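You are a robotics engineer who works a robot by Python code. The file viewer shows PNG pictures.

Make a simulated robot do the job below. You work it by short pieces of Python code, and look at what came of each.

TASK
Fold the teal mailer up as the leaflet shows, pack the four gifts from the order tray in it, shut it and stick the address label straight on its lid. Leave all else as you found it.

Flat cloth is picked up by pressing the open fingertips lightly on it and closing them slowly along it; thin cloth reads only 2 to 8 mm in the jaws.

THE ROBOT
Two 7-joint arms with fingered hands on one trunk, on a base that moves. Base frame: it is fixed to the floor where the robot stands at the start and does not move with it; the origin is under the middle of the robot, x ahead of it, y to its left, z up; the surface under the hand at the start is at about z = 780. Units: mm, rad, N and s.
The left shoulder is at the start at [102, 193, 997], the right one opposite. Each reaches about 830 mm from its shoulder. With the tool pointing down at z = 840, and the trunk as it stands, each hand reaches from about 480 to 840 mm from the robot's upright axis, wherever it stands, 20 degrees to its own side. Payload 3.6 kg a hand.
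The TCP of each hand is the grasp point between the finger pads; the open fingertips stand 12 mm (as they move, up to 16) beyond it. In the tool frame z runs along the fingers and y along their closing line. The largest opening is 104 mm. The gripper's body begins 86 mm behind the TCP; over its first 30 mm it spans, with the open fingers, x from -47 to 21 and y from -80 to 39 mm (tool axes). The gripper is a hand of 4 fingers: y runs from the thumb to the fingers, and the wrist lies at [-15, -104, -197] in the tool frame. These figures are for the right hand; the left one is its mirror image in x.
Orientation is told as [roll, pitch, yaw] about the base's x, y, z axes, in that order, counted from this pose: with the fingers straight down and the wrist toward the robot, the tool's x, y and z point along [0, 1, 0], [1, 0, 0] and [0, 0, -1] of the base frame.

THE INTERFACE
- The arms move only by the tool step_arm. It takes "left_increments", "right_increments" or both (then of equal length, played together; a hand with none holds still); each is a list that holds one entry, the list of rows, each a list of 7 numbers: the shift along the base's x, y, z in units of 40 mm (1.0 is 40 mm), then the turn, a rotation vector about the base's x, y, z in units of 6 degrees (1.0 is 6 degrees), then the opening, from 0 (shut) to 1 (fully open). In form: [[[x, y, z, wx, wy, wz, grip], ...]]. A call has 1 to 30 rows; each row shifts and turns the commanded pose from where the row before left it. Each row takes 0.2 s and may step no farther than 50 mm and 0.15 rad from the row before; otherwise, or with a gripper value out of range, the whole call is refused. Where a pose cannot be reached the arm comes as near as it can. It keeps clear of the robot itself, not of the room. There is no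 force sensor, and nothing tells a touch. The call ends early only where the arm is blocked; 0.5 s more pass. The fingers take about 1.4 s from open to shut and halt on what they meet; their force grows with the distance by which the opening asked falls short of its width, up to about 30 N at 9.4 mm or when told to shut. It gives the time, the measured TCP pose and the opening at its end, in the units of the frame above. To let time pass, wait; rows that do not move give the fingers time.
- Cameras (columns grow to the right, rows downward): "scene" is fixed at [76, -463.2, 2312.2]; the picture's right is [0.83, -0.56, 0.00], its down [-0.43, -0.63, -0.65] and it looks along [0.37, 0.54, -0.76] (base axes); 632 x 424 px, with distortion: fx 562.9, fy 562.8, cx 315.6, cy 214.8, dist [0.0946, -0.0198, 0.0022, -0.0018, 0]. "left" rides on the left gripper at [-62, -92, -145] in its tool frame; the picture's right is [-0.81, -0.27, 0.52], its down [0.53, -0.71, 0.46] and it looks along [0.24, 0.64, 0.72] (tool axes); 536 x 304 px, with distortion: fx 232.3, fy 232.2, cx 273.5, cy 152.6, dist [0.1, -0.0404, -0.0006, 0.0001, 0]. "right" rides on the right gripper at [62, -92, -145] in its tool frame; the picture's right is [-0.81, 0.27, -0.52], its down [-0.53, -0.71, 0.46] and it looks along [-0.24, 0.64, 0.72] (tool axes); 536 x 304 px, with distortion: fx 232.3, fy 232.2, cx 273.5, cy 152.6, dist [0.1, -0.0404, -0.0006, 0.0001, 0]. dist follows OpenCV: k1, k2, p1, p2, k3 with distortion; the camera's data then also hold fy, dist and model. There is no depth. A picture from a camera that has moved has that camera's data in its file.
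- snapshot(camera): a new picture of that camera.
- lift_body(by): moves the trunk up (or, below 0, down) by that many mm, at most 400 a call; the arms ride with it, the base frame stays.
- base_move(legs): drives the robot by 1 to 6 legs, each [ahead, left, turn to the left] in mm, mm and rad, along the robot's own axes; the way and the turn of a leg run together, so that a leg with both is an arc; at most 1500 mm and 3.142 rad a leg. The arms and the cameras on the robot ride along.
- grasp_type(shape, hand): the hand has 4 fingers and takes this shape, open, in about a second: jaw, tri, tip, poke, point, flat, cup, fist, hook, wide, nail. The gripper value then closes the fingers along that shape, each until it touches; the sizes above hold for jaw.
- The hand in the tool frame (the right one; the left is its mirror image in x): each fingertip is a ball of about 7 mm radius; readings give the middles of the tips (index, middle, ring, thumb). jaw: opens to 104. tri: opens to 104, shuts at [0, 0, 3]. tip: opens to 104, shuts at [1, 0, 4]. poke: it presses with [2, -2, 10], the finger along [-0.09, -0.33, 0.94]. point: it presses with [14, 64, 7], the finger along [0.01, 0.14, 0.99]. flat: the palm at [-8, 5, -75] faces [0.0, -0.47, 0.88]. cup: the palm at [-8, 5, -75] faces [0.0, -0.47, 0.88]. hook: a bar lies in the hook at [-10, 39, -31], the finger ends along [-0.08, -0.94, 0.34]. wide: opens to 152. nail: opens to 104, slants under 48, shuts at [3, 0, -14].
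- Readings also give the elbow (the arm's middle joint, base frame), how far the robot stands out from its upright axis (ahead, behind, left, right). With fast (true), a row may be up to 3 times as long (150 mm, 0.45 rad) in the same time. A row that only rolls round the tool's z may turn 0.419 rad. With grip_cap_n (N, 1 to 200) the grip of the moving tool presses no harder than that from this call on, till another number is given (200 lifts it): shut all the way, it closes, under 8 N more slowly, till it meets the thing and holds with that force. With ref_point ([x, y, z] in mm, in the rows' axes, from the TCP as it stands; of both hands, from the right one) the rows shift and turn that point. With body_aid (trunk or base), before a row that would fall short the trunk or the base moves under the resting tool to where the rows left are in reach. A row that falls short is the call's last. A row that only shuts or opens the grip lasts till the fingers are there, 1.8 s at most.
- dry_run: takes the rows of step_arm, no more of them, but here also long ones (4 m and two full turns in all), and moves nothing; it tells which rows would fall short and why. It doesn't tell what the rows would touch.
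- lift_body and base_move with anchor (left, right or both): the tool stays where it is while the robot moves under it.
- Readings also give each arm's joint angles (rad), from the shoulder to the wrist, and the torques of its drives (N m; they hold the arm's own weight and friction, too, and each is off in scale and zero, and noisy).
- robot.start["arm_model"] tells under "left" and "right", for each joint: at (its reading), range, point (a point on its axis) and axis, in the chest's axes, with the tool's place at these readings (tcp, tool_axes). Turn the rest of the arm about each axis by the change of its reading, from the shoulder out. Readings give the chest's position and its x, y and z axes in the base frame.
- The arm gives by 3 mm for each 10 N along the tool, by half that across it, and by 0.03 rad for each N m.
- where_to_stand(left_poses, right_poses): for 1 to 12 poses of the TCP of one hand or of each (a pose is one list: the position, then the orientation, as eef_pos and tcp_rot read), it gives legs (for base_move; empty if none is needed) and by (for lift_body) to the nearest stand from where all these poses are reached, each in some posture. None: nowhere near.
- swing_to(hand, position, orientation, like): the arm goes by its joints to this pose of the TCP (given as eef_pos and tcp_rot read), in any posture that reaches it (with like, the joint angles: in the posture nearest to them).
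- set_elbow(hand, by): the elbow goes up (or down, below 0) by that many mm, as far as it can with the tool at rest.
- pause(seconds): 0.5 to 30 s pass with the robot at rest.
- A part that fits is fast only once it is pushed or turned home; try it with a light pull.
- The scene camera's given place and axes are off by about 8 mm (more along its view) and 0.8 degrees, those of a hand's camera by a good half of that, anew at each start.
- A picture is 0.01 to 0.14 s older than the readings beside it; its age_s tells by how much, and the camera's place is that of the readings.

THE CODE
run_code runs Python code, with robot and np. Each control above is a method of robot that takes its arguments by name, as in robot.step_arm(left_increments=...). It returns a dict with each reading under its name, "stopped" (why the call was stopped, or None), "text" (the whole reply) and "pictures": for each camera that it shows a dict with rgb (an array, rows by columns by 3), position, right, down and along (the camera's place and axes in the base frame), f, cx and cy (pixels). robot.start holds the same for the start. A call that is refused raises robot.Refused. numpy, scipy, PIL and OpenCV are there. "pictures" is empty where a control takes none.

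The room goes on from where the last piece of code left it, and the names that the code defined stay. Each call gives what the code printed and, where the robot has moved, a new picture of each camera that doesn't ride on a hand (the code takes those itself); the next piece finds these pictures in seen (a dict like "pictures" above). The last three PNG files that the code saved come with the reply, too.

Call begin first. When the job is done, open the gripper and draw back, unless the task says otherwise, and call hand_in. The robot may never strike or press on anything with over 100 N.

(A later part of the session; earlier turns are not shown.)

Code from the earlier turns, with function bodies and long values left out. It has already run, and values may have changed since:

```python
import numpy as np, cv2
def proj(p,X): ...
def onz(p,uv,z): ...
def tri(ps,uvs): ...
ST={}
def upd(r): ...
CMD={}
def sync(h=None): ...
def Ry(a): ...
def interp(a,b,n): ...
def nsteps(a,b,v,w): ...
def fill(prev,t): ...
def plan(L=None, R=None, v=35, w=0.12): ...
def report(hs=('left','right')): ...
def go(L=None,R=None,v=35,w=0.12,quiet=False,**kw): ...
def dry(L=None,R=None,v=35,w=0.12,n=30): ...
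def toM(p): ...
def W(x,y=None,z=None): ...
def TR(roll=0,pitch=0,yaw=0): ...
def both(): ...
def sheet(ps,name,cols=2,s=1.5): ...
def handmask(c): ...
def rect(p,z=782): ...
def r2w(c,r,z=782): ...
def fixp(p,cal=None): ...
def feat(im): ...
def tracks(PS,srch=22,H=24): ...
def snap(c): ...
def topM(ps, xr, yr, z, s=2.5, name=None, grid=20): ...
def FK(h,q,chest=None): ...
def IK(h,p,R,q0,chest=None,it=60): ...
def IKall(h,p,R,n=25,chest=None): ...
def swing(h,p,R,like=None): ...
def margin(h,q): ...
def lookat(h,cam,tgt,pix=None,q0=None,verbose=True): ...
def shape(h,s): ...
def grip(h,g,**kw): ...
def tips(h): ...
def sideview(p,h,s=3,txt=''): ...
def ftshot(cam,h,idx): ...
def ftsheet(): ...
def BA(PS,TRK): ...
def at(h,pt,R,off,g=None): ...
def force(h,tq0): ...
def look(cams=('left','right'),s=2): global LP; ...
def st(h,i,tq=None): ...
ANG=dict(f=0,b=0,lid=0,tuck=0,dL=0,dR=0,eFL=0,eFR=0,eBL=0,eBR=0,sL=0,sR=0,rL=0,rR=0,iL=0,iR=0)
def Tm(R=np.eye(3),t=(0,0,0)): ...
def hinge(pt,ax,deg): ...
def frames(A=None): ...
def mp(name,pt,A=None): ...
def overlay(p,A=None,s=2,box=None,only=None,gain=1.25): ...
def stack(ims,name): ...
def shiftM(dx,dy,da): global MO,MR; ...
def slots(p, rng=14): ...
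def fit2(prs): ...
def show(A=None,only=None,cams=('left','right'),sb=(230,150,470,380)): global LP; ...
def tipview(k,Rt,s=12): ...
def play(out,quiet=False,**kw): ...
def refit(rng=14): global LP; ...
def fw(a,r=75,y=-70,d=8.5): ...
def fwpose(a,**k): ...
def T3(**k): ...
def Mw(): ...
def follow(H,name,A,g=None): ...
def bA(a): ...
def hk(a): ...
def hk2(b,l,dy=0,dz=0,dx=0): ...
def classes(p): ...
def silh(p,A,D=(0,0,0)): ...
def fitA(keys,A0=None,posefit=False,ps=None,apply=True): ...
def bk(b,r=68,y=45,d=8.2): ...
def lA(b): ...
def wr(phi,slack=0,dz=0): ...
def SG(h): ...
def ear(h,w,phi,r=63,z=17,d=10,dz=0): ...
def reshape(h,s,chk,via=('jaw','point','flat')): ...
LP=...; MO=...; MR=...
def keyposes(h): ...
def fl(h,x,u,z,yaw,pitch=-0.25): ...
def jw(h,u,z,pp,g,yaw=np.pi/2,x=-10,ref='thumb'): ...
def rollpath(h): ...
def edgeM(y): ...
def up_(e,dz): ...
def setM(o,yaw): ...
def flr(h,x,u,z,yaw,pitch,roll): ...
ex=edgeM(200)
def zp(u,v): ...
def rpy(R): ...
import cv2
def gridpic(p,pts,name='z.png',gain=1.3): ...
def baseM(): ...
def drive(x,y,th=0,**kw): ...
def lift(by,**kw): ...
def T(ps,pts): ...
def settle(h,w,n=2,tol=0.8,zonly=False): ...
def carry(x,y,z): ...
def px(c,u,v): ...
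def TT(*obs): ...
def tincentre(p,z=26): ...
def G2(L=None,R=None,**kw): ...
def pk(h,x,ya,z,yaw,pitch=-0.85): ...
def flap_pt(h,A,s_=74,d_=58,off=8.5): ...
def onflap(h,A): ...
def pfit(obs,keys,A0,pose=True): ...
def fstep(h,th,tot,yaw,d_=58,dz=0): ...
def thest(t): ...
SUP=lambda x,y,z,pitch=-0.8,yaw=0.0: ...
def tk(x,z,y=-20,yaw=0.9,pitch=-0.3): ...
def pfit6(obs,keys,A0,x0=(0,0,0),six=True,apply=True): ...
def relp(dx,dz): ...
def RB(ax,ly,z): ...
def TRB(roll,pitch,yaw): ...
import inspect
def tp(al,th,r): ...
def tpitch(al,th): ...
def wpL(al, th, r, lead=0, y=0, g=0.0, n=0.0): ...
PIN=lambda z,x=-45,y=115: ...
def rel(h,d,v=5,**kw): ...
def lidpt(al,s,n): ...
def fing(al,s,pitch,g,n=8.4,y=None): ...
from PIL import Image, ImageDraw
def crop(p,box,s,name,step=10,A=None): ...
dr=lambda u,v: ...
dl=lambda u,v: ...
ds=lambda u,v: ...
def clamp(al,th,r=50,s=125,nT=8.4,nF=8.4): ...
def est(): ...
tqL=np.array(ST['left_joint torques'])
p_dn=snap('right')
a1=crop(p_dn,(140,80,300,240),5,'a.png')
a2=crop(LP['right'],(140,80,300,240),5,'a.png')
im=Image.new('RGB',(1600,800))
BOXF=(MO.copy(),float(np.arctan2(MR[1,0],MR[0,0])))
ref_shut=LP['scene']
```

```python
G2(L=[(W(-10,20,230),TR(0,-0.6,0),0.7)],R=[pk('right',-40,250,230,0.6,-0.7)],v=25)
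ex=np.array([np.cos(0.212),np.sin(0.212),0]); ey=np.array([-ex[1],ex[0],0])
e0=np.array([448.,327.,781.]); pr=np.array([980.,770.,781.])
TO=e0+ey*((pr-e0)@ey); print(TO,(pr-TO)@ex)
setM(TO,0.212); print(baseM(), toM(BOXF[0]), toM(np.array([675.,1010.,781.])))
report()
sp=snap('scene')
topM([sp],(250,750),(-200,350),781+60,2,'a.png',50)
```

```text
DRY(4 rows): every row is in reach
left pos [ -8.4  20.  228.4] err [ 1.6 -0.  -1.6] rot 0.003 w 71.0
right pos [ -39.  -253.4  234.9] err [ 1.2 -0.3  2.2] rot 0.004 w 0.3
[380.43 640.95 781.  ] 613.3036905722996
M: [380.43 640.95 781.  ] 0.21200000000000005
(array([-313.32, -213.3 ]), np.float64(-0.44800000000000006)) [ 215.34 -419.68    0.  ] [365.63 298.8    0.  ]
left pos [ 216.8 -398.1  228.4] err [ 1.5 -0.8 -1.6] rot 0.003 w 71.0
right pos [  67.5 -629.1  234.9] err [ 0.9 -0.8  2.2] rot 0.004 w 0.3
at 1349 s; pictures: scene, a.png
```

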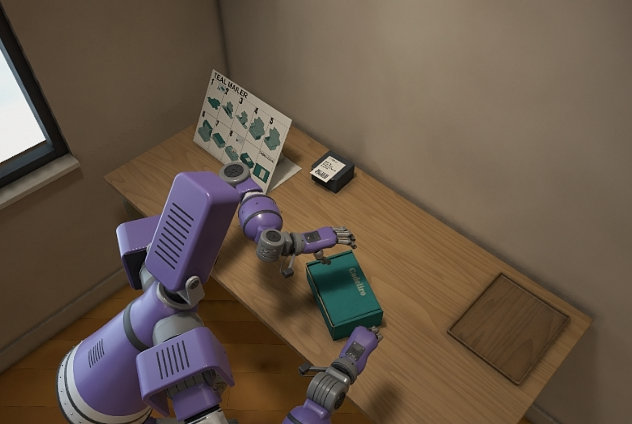

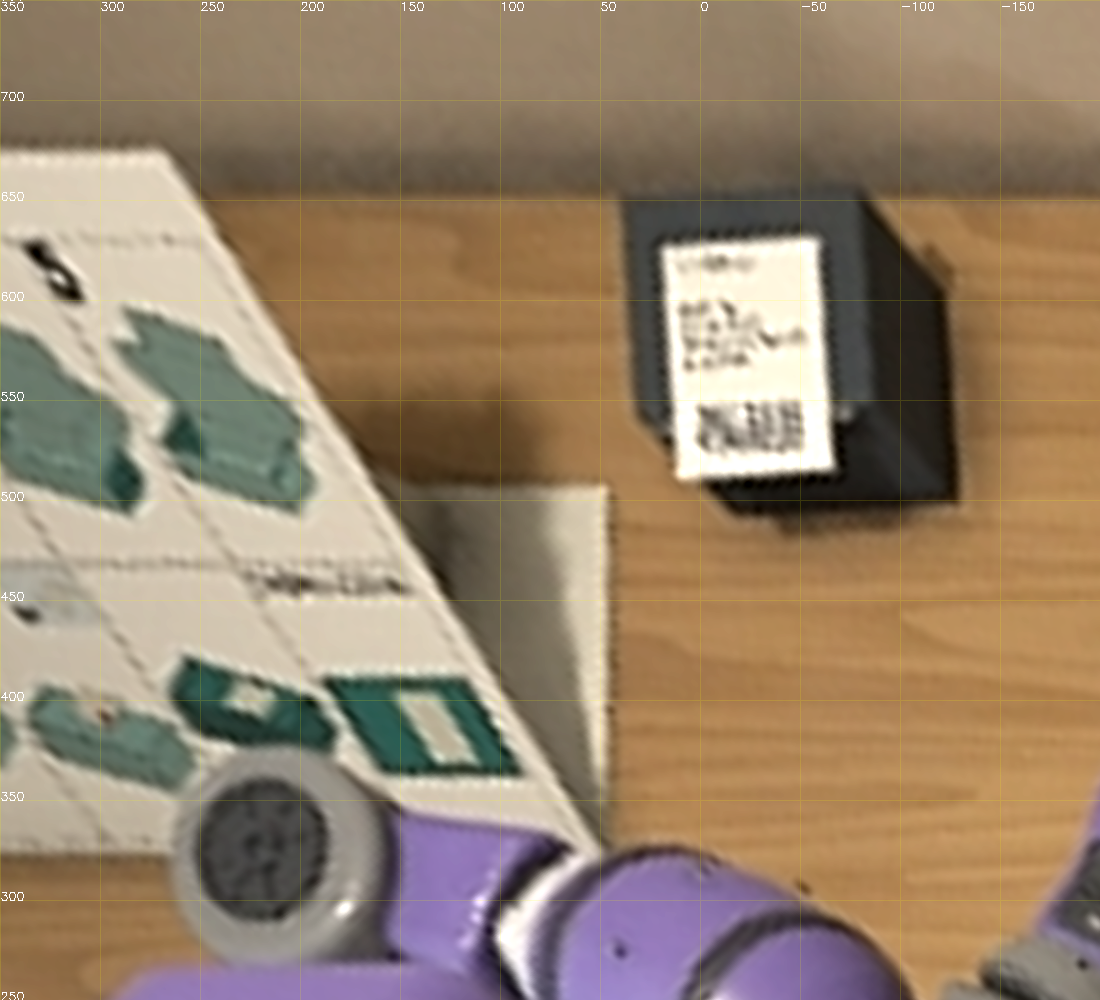

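```python
r=robot.base_move(legs=[[-70.0,0.0,0.0],[0.0,0.0,0.448]]); upd(r); sync(); print(r['stopped'],baseM())
drive(-380,60); report()
print(toM(np.array(ST['left_elbow'])),toM(np.array(ST['right_elbow'])))
wl=lookat('left',(170,230,190),(400,210,70)); print(dry(L=[wl]))
wr=lookat('right',(250,-60,200),(540,-30,55)); print(dry(R=[wr]))
```

```text
None (array([-374.81, -182.47]), np.float64(0.00599999999999995))
drive None (array([-376.75,   59.45]), np.float64(-5.551115123125783e-17)) [607.0, 279.0, 434.0, 554.0]
left pos [177.1 124.  230.7] err [0. 0. 0.] rot 0.000 w 71.1
right pos [ 143.5 -148.8  233.6] err [0. 0. 0.] rot 0.000 w 0.3
[-40.93 429.68 302.8 ] [-241.88 -419.34  191.  ]
look left [307. 311. 100.] z [ 0.49 -0.01 -0.87] y [0.85 0.21 0.48] [ 1.88  0.96 -1.5   1.76  0.25 -0.93  1.53]
DRY(8 rows): every row is in reach
True
look right [ 404. -142.  120.] z [ 0.53 -0.06 -0.85] y [ 0.84 -0.11  0.53] [ 1.46  0.34 -0.52  1.29  0.04 -0.91  0.63]
DRY(9 rows): every row is in reach
True
at 1354 s; pictures: scene
```

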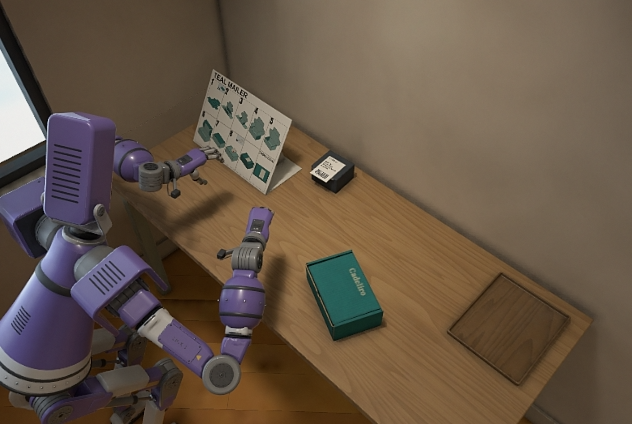

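```python
G2(L=[(wl[0],wl[1],0.05)],R=[wr],v=25)
LP={c:snap(c) for c in ('left','right','scene')}
sheet([LP['left'],LP['right']],'hands.png',1,2)
crop(LP['left'],(200,40,460,240),5,'a.png')
```

```text
DRY(6 rows): every row is in reach
left pos [307.6 311.3  99.3] err [ 1.   0.3 -1.2] rot 0.007 w 4.7
right pos [ 403.9 -145.5  121. ] err [-0.6 -3.5  1.4] rot 0.002 w 0.3
at 1358 s; pictures: scene, hands.png, a.png
```

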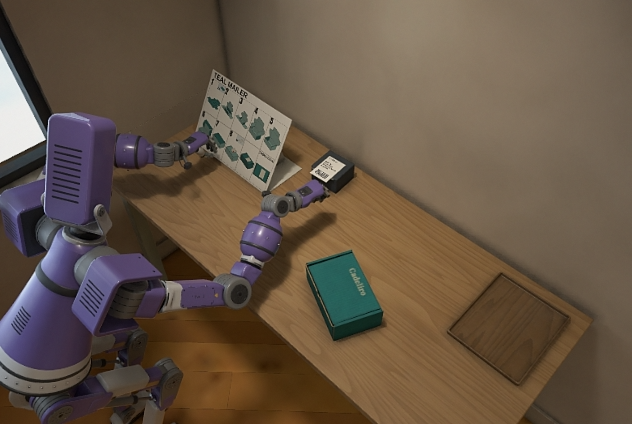

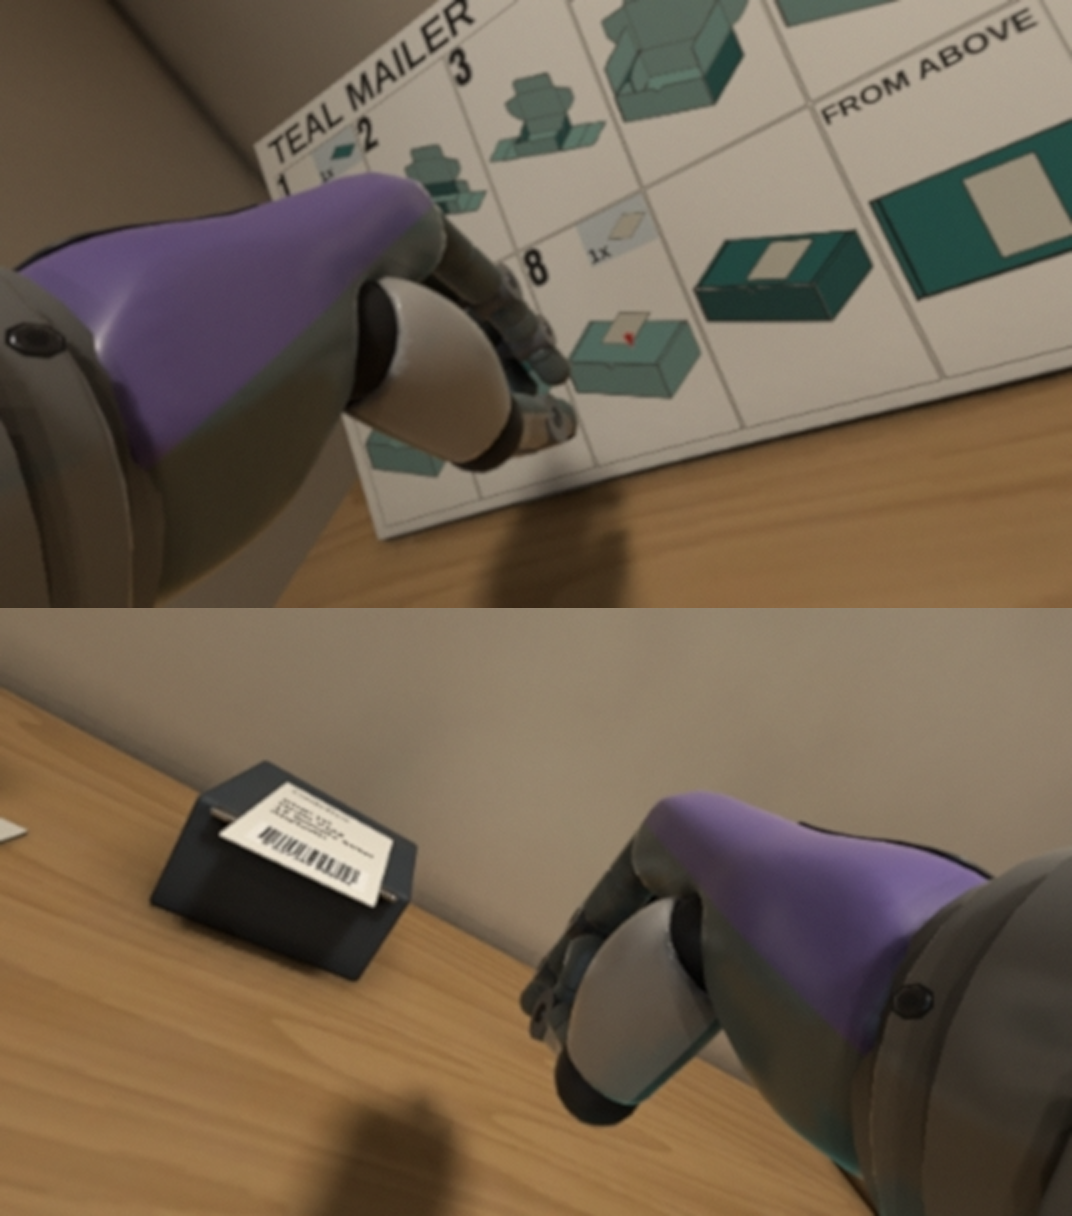

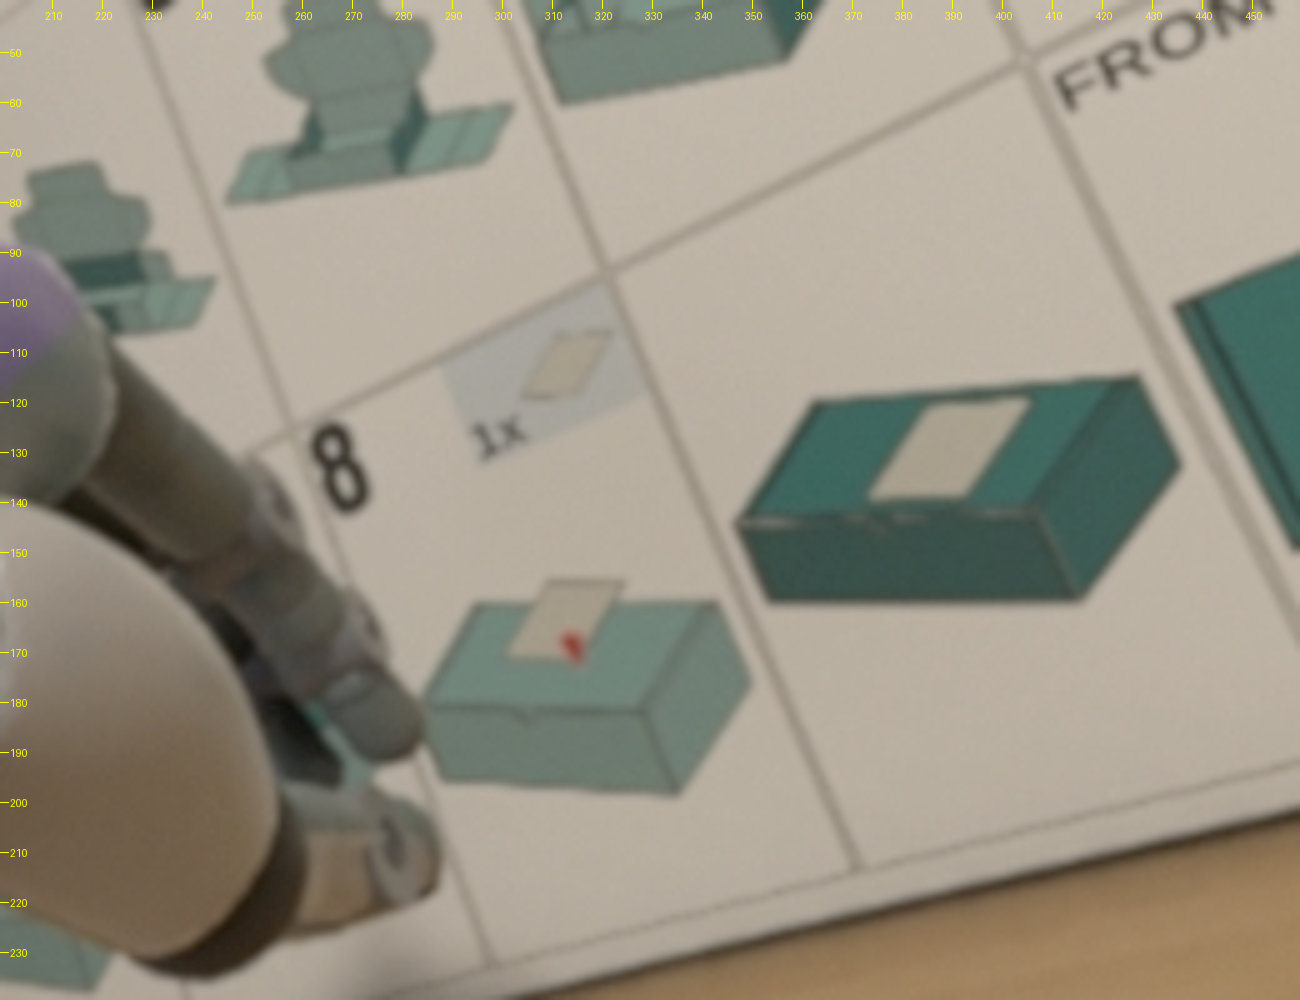

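```python
rel('left',(0,-85,0),v=20)
pl=snap('left'); pr1=snap('right')
crop(pl,(280,60,480,220),6,'a.png')
crop(pr1,(65,65,225,195),7,'b.png')
```

```text
at 1359 s; pictures: scene, a.png, b.png
```

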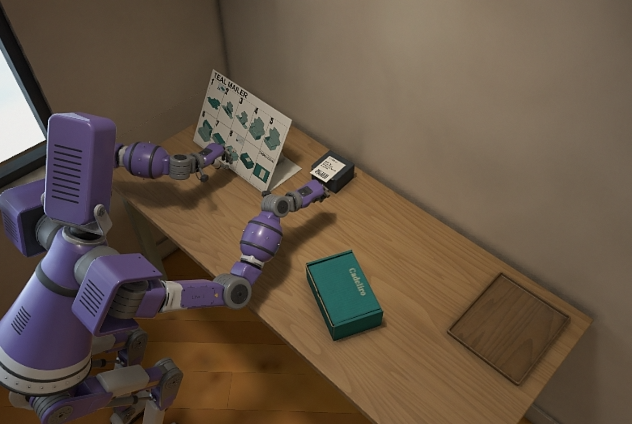

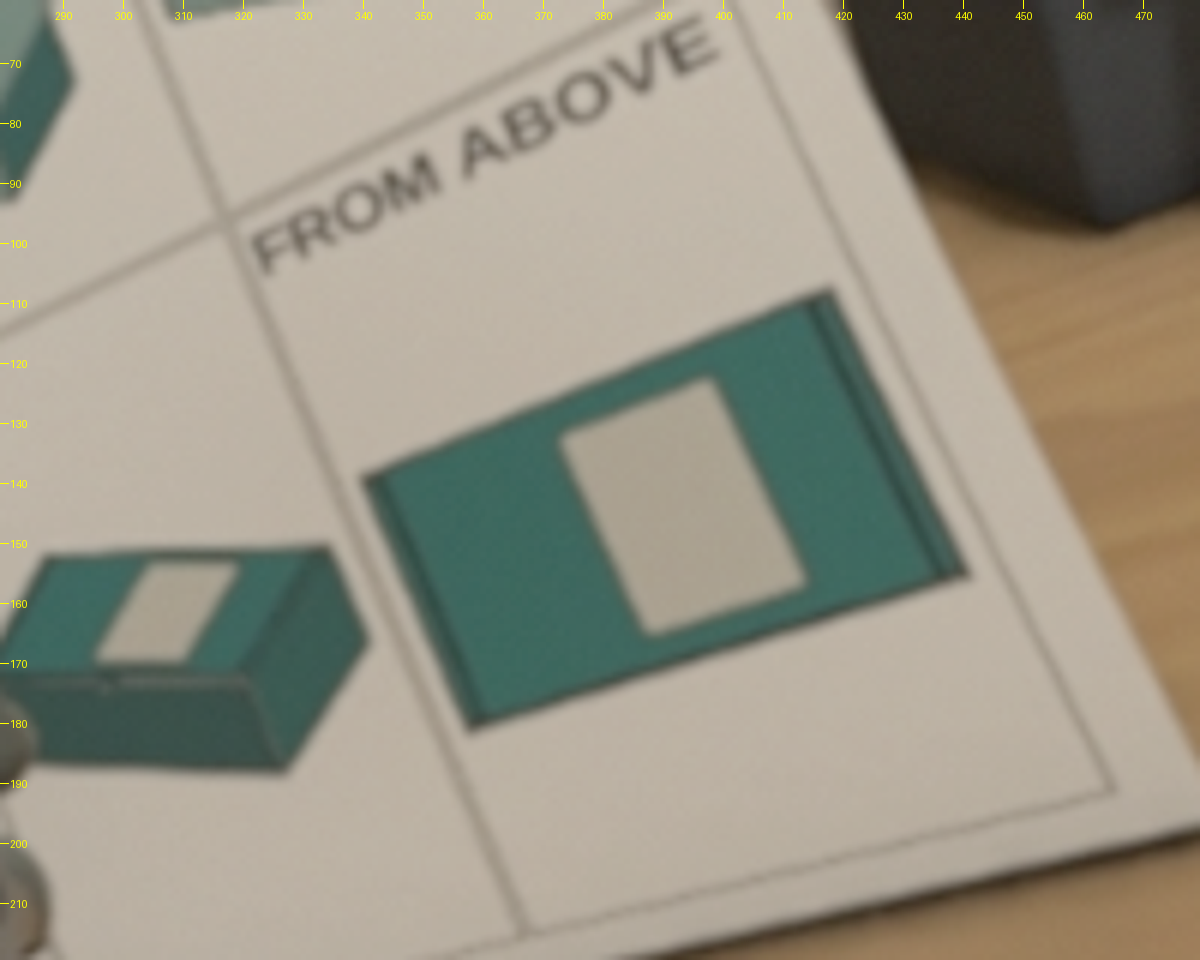

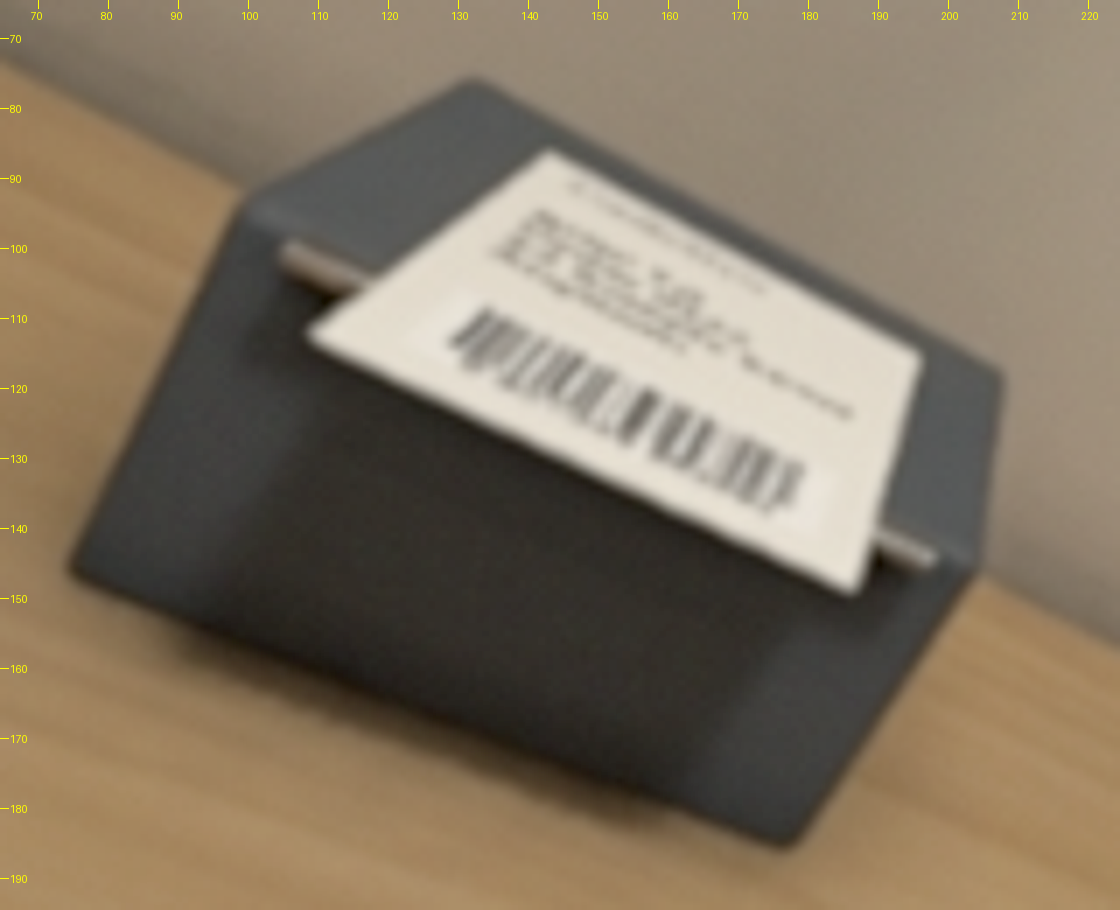

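```python
def und(p,uv):
    K=np.array([[p['f'],0,p['cx']],[0,p.get('fy',p['f']),p['cy']],[0,0,1]]); 
    return cv2.undistortPoints(np.array(uv,np.float64).reshape(-1,1,2),K,np.array(p.get('dist',[0.1,-0.0404,-0.0006,0.0001,0]))).reshape(-1,2)
cv_=lambda pts,box,s:[(box[0]+u/s-.5,box[1]+v/s-.5) for u,v in pts]
B_=und(pl,cv_([(361,476),(833,285),(971,578),(468,735)],(280,60),6)); L_=und(pl,cv_([(558,436),(711,375),(807,583),(647,637)],(280,60),6))
H_=cv2.getPerspectiveTransform(B_.astype(np.float32),np.array([(78,121),(78,-121),(-78,-121),(-78,121)],np.float32))
Q=cv2.perspectiveTransform(L_.reshape(-1,1,2),H_).reshape(-1,2); print(Q.round(1),Q.mean(0))
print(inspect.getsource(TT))
sp=snap('scene'); crop(sp,(305,145,360,200),16,'a.png',5)
LC=cv_([(550,149),(923,355),(858,596),(305,336)],(65,65),7)
for z in (55,60,65):
    print(z,[toM(onz(pr1,u,v,781+z))[:2].round(1).tolist() for u,v in LC])
```

```text
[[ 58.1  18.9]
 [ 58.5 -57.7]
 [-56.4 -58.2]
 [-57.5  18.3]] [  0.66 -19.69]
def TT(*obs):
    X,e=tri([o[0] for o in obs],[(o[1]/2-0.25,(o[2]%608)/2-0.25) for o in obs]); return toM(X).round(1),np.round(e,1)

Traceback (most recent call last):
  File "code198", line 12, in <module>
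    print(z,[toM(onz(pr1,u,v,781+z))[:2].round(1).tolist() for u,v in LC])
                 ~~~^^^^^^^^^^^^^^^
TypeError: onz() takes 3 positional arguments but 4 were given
at 1359 s; pictures: a.png
```

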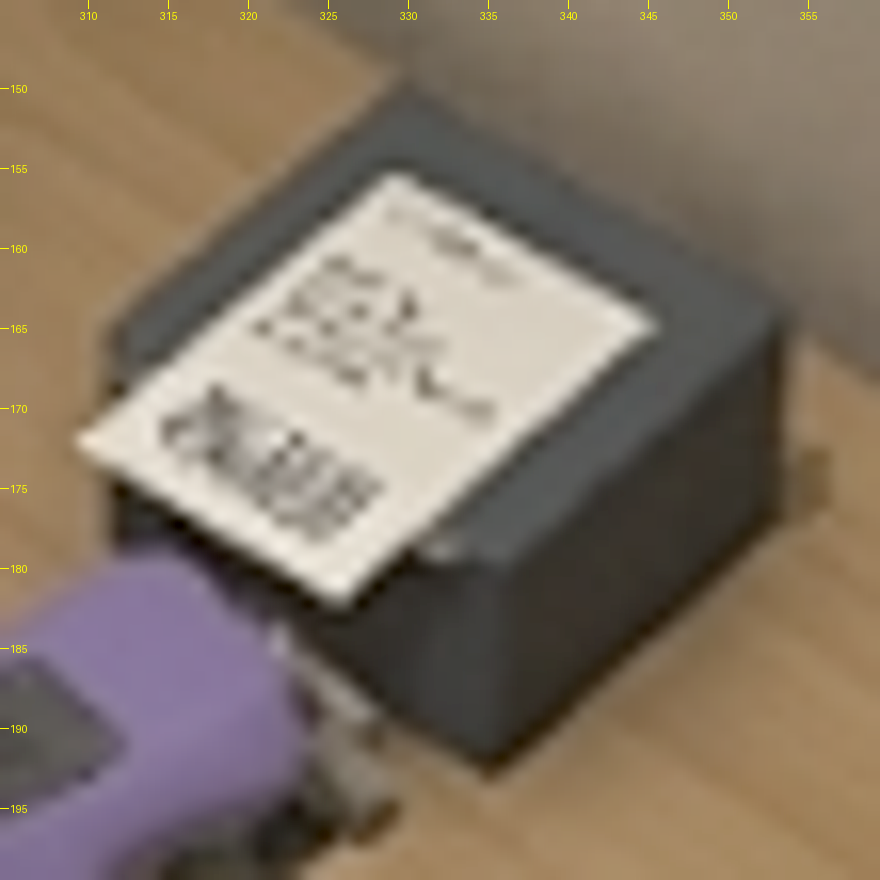

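```python
LS=cv_([(392,172),(658,326),(342,606),(74,441)],(305,145),16)
for a,b in zip(LC,LS):
    X,e=tri([pr1,sp],[a,b]); print(toM(X).round(1),np.round(e,1))
for a,b in zip(cv_([(474,75),(1005,374),(982,562),(790,855),(240,200)],(65,65),7),cv_([(405,75),(785,315),(510,560),(492,780),(105,325)],(305,145),16)):
    X,e=tri([pr1,sp],[a,b]); print('printer',toM(X).round(1),np.round(e,1))
for z in (60,65,70):
    print(z,[toM(onz(pr1,uv,781+z))[:2].round(1).tolist() for uv in LC])
print([toM(onz(pr1,uv,781))[:2].round(1).tolist() for uv in cv_([(68,572),(790,855)],(65,65),7)])
```

```text
[614.3   8.7  75.7] [0.1 0.1]
[619.9 -69.1  75.2] [0.6 0.6]
[505.7 -76.7  73.1] [0.1 0.1]
[501.5   2.5  73. ] [0.4 0.4]
printer [644.2  32.   71.2] [0.2 0.2]
printer [643.9 -87.   73.5] [0.3 0.3]
printer [542.5 -94.1  72.6] [0.2 0.2]
printer [539.7 -93.6   0.6] [0.9 0.9]
printer [534.8  25.1  71.2] [0.1 0.1]
60 [[[659.8, 17.3, 60.0]], [[666.0, -69.7, 60.0]], [[531.8, -78.4, 60.0]], [[526.4, 8.4, 60.0]]]
65 [[[645.3, 14.6, 65.0]], [[651.2, -69.3, 65.0]], [[521.8, -77.7, 65.0]], [[516.6, 6.0, 65.0]]]
70 [[[630.8, 11.8, 70.0]], [[636.5, -69.0, 70.0]], [[511.9, -77.1, 70.0]], [[506.8, 3.5, 70.0]]]
[[[533.2, 23.9, 0.0]], [[539.3, -94.1, 0.0]]]
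at 1359 s; pictures: none, as the robot has not moved
```

```python
G2(L=[(W(160,200,200),TR(0,-0.4,0),0.05)],R=[(W(300,-70,150),TR(0,-0.8,0.06),1.0)],v=30)
shape('right','jaw'); grip('right',0.3)
drive(-255,60); report()
LY=0.058; LN=np.array([503.3,-37.2,73.5]); lx=np.array([np.cos(LY),np.sin(LY),0])
def lab(d,dz=0,g=0.3,pitch=-1.05,dy=0):
    return at('right',LN+lx*d+np.array([0,dy,dz]),TR(0,pitch,LY),(0,0,3.5),g)
print(dry(R=[lab(-45,25),lab(-45,0),lab(14,0),lab(0,70)]))
G2(R=[lab(-45,25)],v=20)
print(ST['right_joint angles'],toM(np.array(ST['right_elbow'])))
LP={c:snap(c) for c in ('left','right','scene')}
sheet([LP['left'],LP['right']],'hands.png',1,2)
```

```text
DRY(4 rows): every row is in reach
left pos [160.2 200.  197.2] err [ 0.2  0.  -2.8] rot 0.002 w 4.7
right pos [301.8 -71.3 152.5] err [ 1.8 -1.3  2.5] rot 0.004 w 0.3
drive None (array([-260.07,   58.38]), np.float64(0.0009999999999999454)) [713.0, 279.0, 497.0, 371.0]
left pos [281.  200.7 197.6] err [0. 0. 0.] rot 0.000 w 4.7
right pos [421.4 -71.5 150.2] err [0. 0. 0.] rot 0.000 w 30.8
DRY(9 rows): every row is in reach
True
DRY(2 rows): every row is in reach
STOPPED: stopped in row 4 (right hand): the arm was blocked; the commanded pose is now the measured one
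!! ['stopped in row 4 (right hand): the arm was blocked; the commanded pose is now the measured one']
right pos [437.6 -56.7 129.8] err [-17.7 -16.7  29.6] rot 0.131 w 30.5
[1.04, 0.297, -0.436, 1.778, -0.333, -0.674, 0.719] [ -16.26 -210.85   54.  ]
at 1367 s; pictures: scene, hands.png
```

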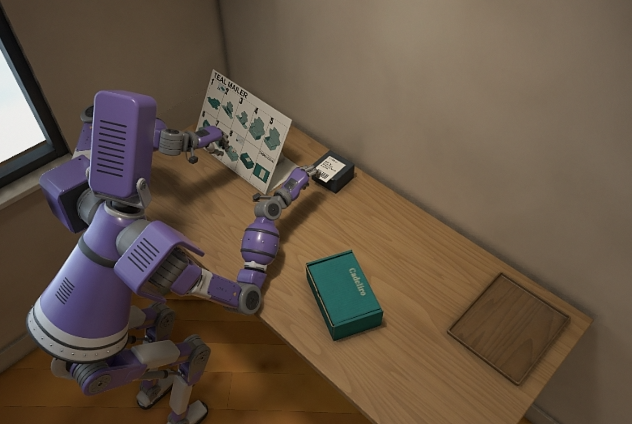

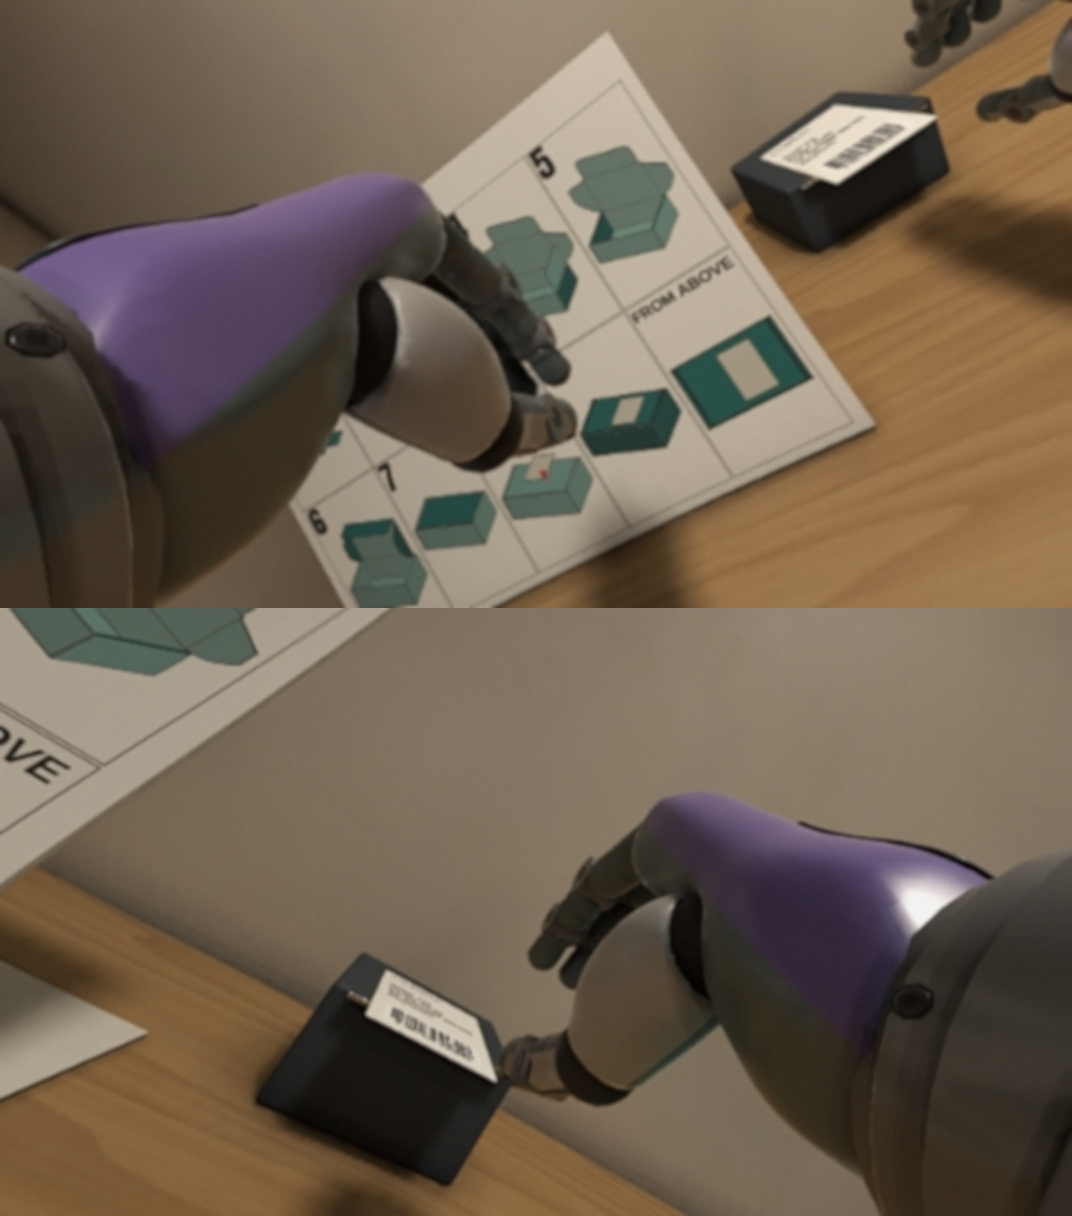

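```python
sync()
r=upd(robot.set_elbow(hand='right',by=170.0)); sync(); print(r['stopped'],toM(np.array(ST['right_elbow'])),ST['right_joint angles']); report()
sp2=snap('scene')
d=np.abs(sp2['rgb'].astype(int)-ref_shut['rgb'].astype(int)).sum(2)
Image.fromarray(np.clip(d*2,0,255).astype(np.uint8)).resize((1264,848)).save('a.png')
```

```text
None [  62.87 -318.    225.8 ] [1.799, 0.737, -1.578, 1.78, -0.414, -1.021, 1.784]
left pos [282.  199.8 197.4] err [0. 0. 0.] rot 0.000 w 4.7
right pos [439.  -56.7 129.7] err [0. 0. 0.] rot 0.000 w 30.5
at 1368 s; pictures: scene, a.png
```

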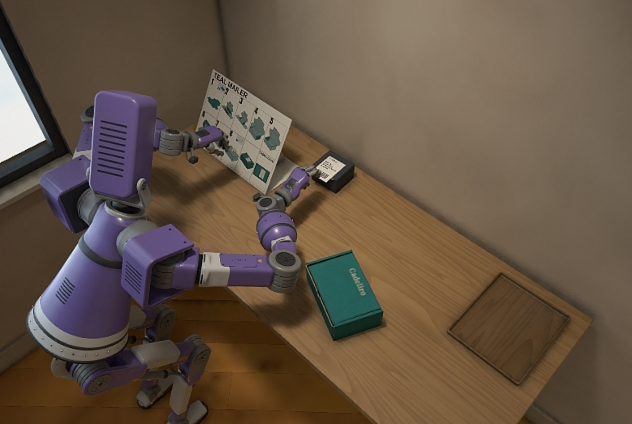

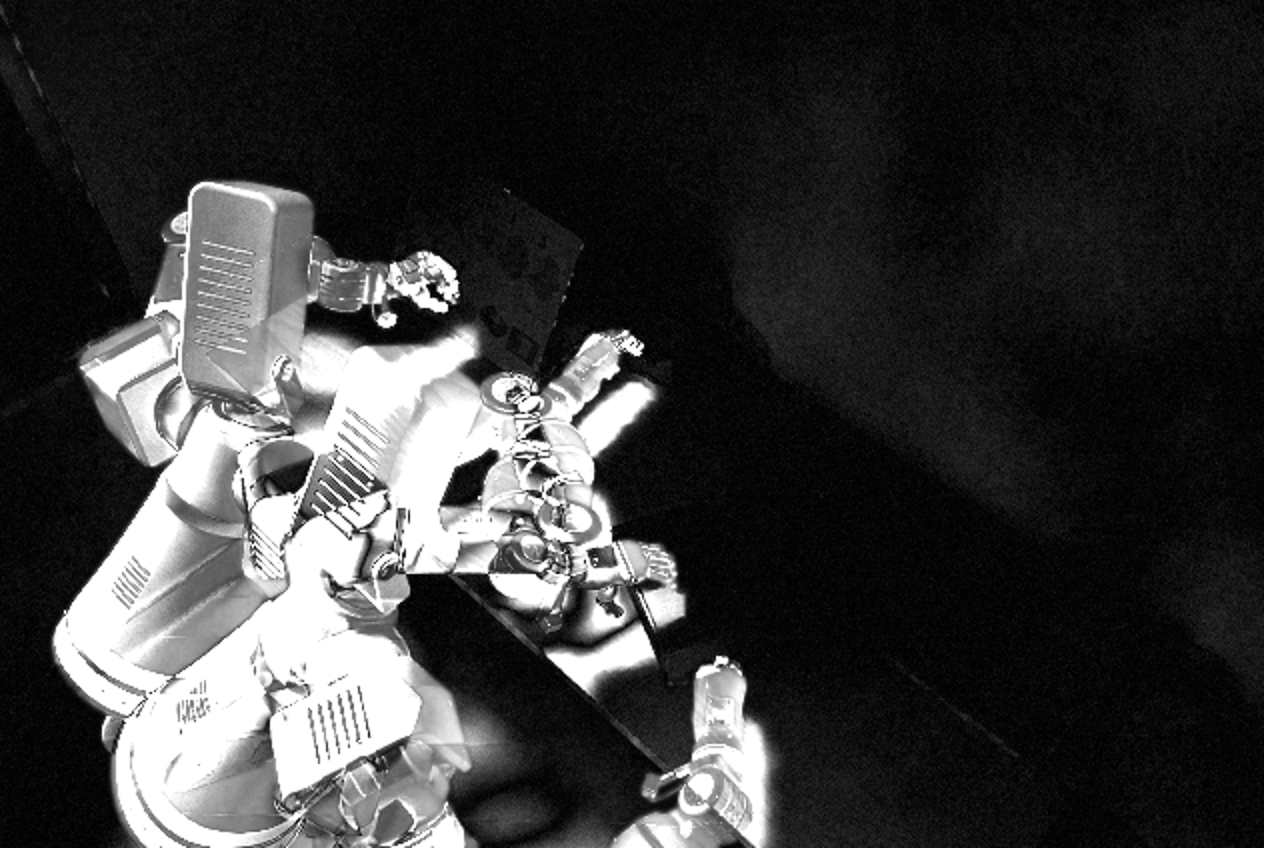

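```python
from scipy.spatial.transform import Rotation as Rot_
def elb(h): return toM(np.array(ST[h+'_elbow']))
def careful(h,w,step=15,dw=0.05,zmin=170,v=10):
    p0,R0_,g0=CMD[h]; p1,R1,g1=w; g1=g0 if g1 is None else g1
    rv=Rot_.from_matrix(R1@R0_.T).as_rotvec()
    n=max(1,int(np.ceil(max(np.linalg.norm(p1-p0)/step,np.linalg.norm(rv)/dw))))
    for i in range(1,n+1):
        f=i/n; wp=(p0+(p1-p0)*f,Rot_.from_rotvec(rv*f).as_matrix()@R0_,g0+(g1-g0)*f)
        go(**{h[0].upper():[wp]},v=v,quiet=True)
        if ST['stopped']: raise RuntimeError(ST['stopped'])
        if elb(h)[2]<zmin:
            upd(robot.set_elbow(hand=h,by=float(zmin+50-elb(h)[2])))
    report([h]); print('elbow',elb(h).round(0))
careful('right',lab(-45,20))
careful('right',lab(-40,0))
LP={c:snap(c) for c in ('left','right','scene')}
sheet([LP['left'],LP['right']],'hands.png',1,2)
print(tips('right').round(1))
```

```text
right pos [456.4 -40.6  96.6] err [ 1.  -0.6  1.4] rot 0.008 w 30.5
elbow [  70. -289.  193.]
right pos [461.1 -39.8  75.9] err [ 0.8 -0.1  0.7] rot 0.008 w 30.5
elbow [  67. -281.  183.]
[[475.3 -32.3  92.9]
 [476.2 -50.   92.9]
 [474.5 -65.4  95.5]
 [451.6 -41.   53.6]]
at 1372 s; pictures: scene, hands.png
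```

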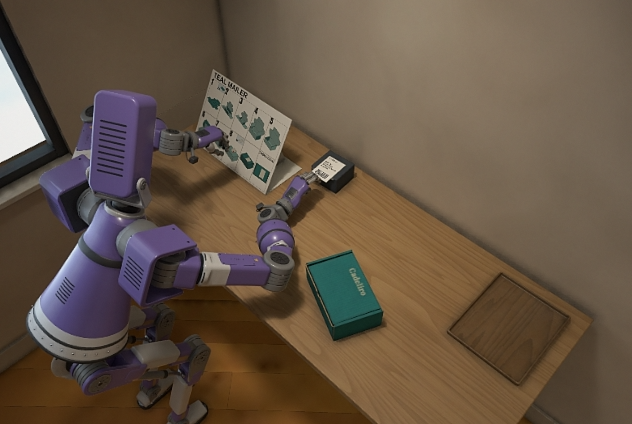

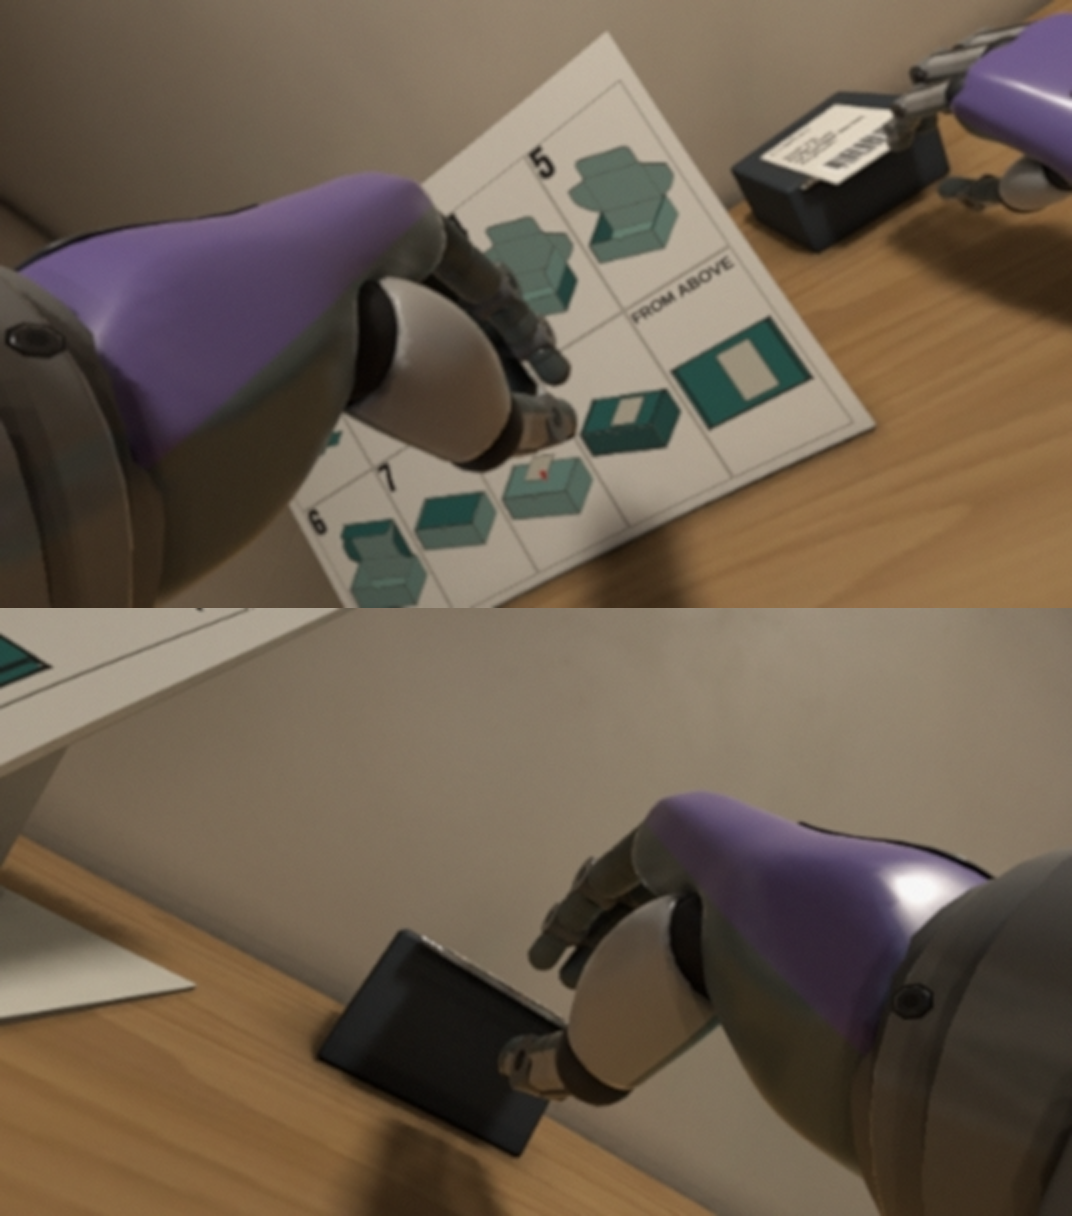

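```python
def mark(p,box,s,pts,name):
    im=crop(p,box,s,name); d=ImageDraw.Draw(im)
    for P in pts:
        u,v=np.ravel(proj(p,W(*P))); x=(u-box[0]+.5)*s; y=(v-box[1]+.5)*s; d.ellipse([x-3,y-3,x+3,y+3],outline='red')
    im.save(name); return im
LCN=[(501.2,2.3,73.3),(505.5,-76.7,73.3),(614.5,8.6,74),(620,-69,74)]
mark(LP['right'],(190,145,310,255),9,LCN+[tuple(t) for t in tips('right')],'a.png')
mark(LP['left'],(360,25,520,130),7,LCN+[tuple(t) for t in tips('right')],'b.png')
print(toM(LP['right']['position']))
```

```text
[276.59  13.41  67.92]
at 1372 s; pictures: a.png, b.png
```

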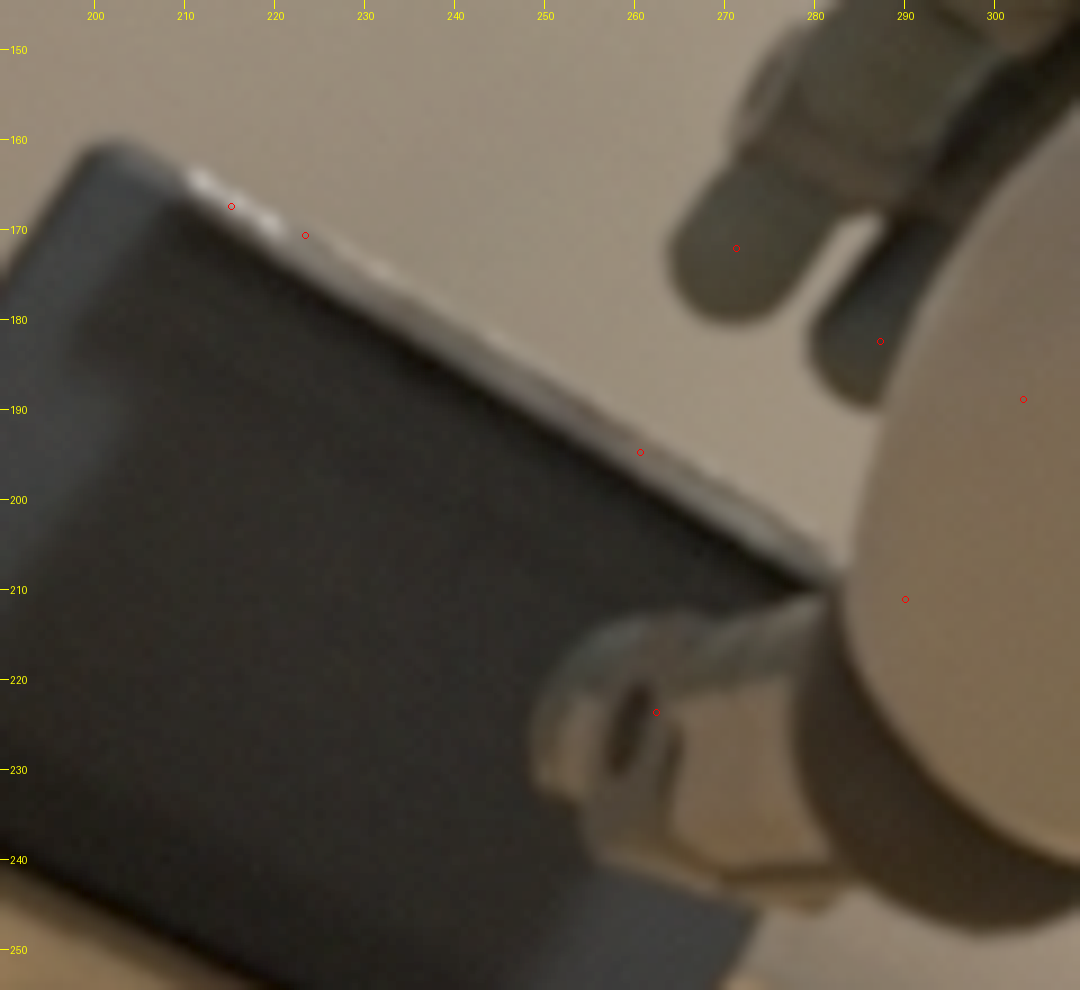

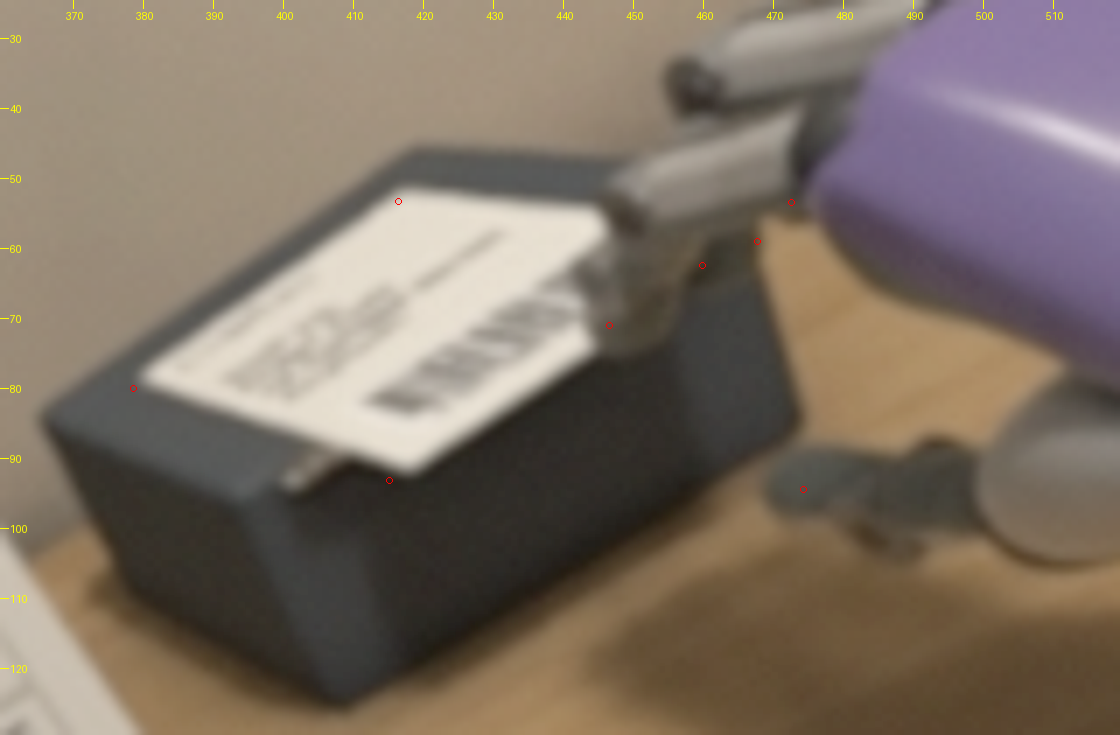

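```python
careful('right',lab(16,0.3,0.3),step=20)
print(settle('right',lab(16,0.3,0.3)))
for g in (0.2,0.12): grip('right',g,grip_cap_n=5)
print(tips('right').round(1),ST['right_width'])
LP={c:snap(c) for c in ('left','right','scene')}
mark(LP['right'],(170,115,310,245),7,LCN,'a.png')
mark(LP['left'],(360,25,520,130),7,LCN,'b.png')
```

```text
right pos [515.4 -37.1  75. ] err [-0.8 -0.7 -0.5] rot 0.008 w 30.5
elbow [  90. -241.  188.]
[517.33 -35.3   76.7 ]
[[525.4 -28.7  84.3]
 [528.1 -45.1  87.7]
 [526.3 -61.5  88.6]
 [513.9 -35.   66.7]] 13.4
at 1379 s; pictures: scene, a.png, b.png
```

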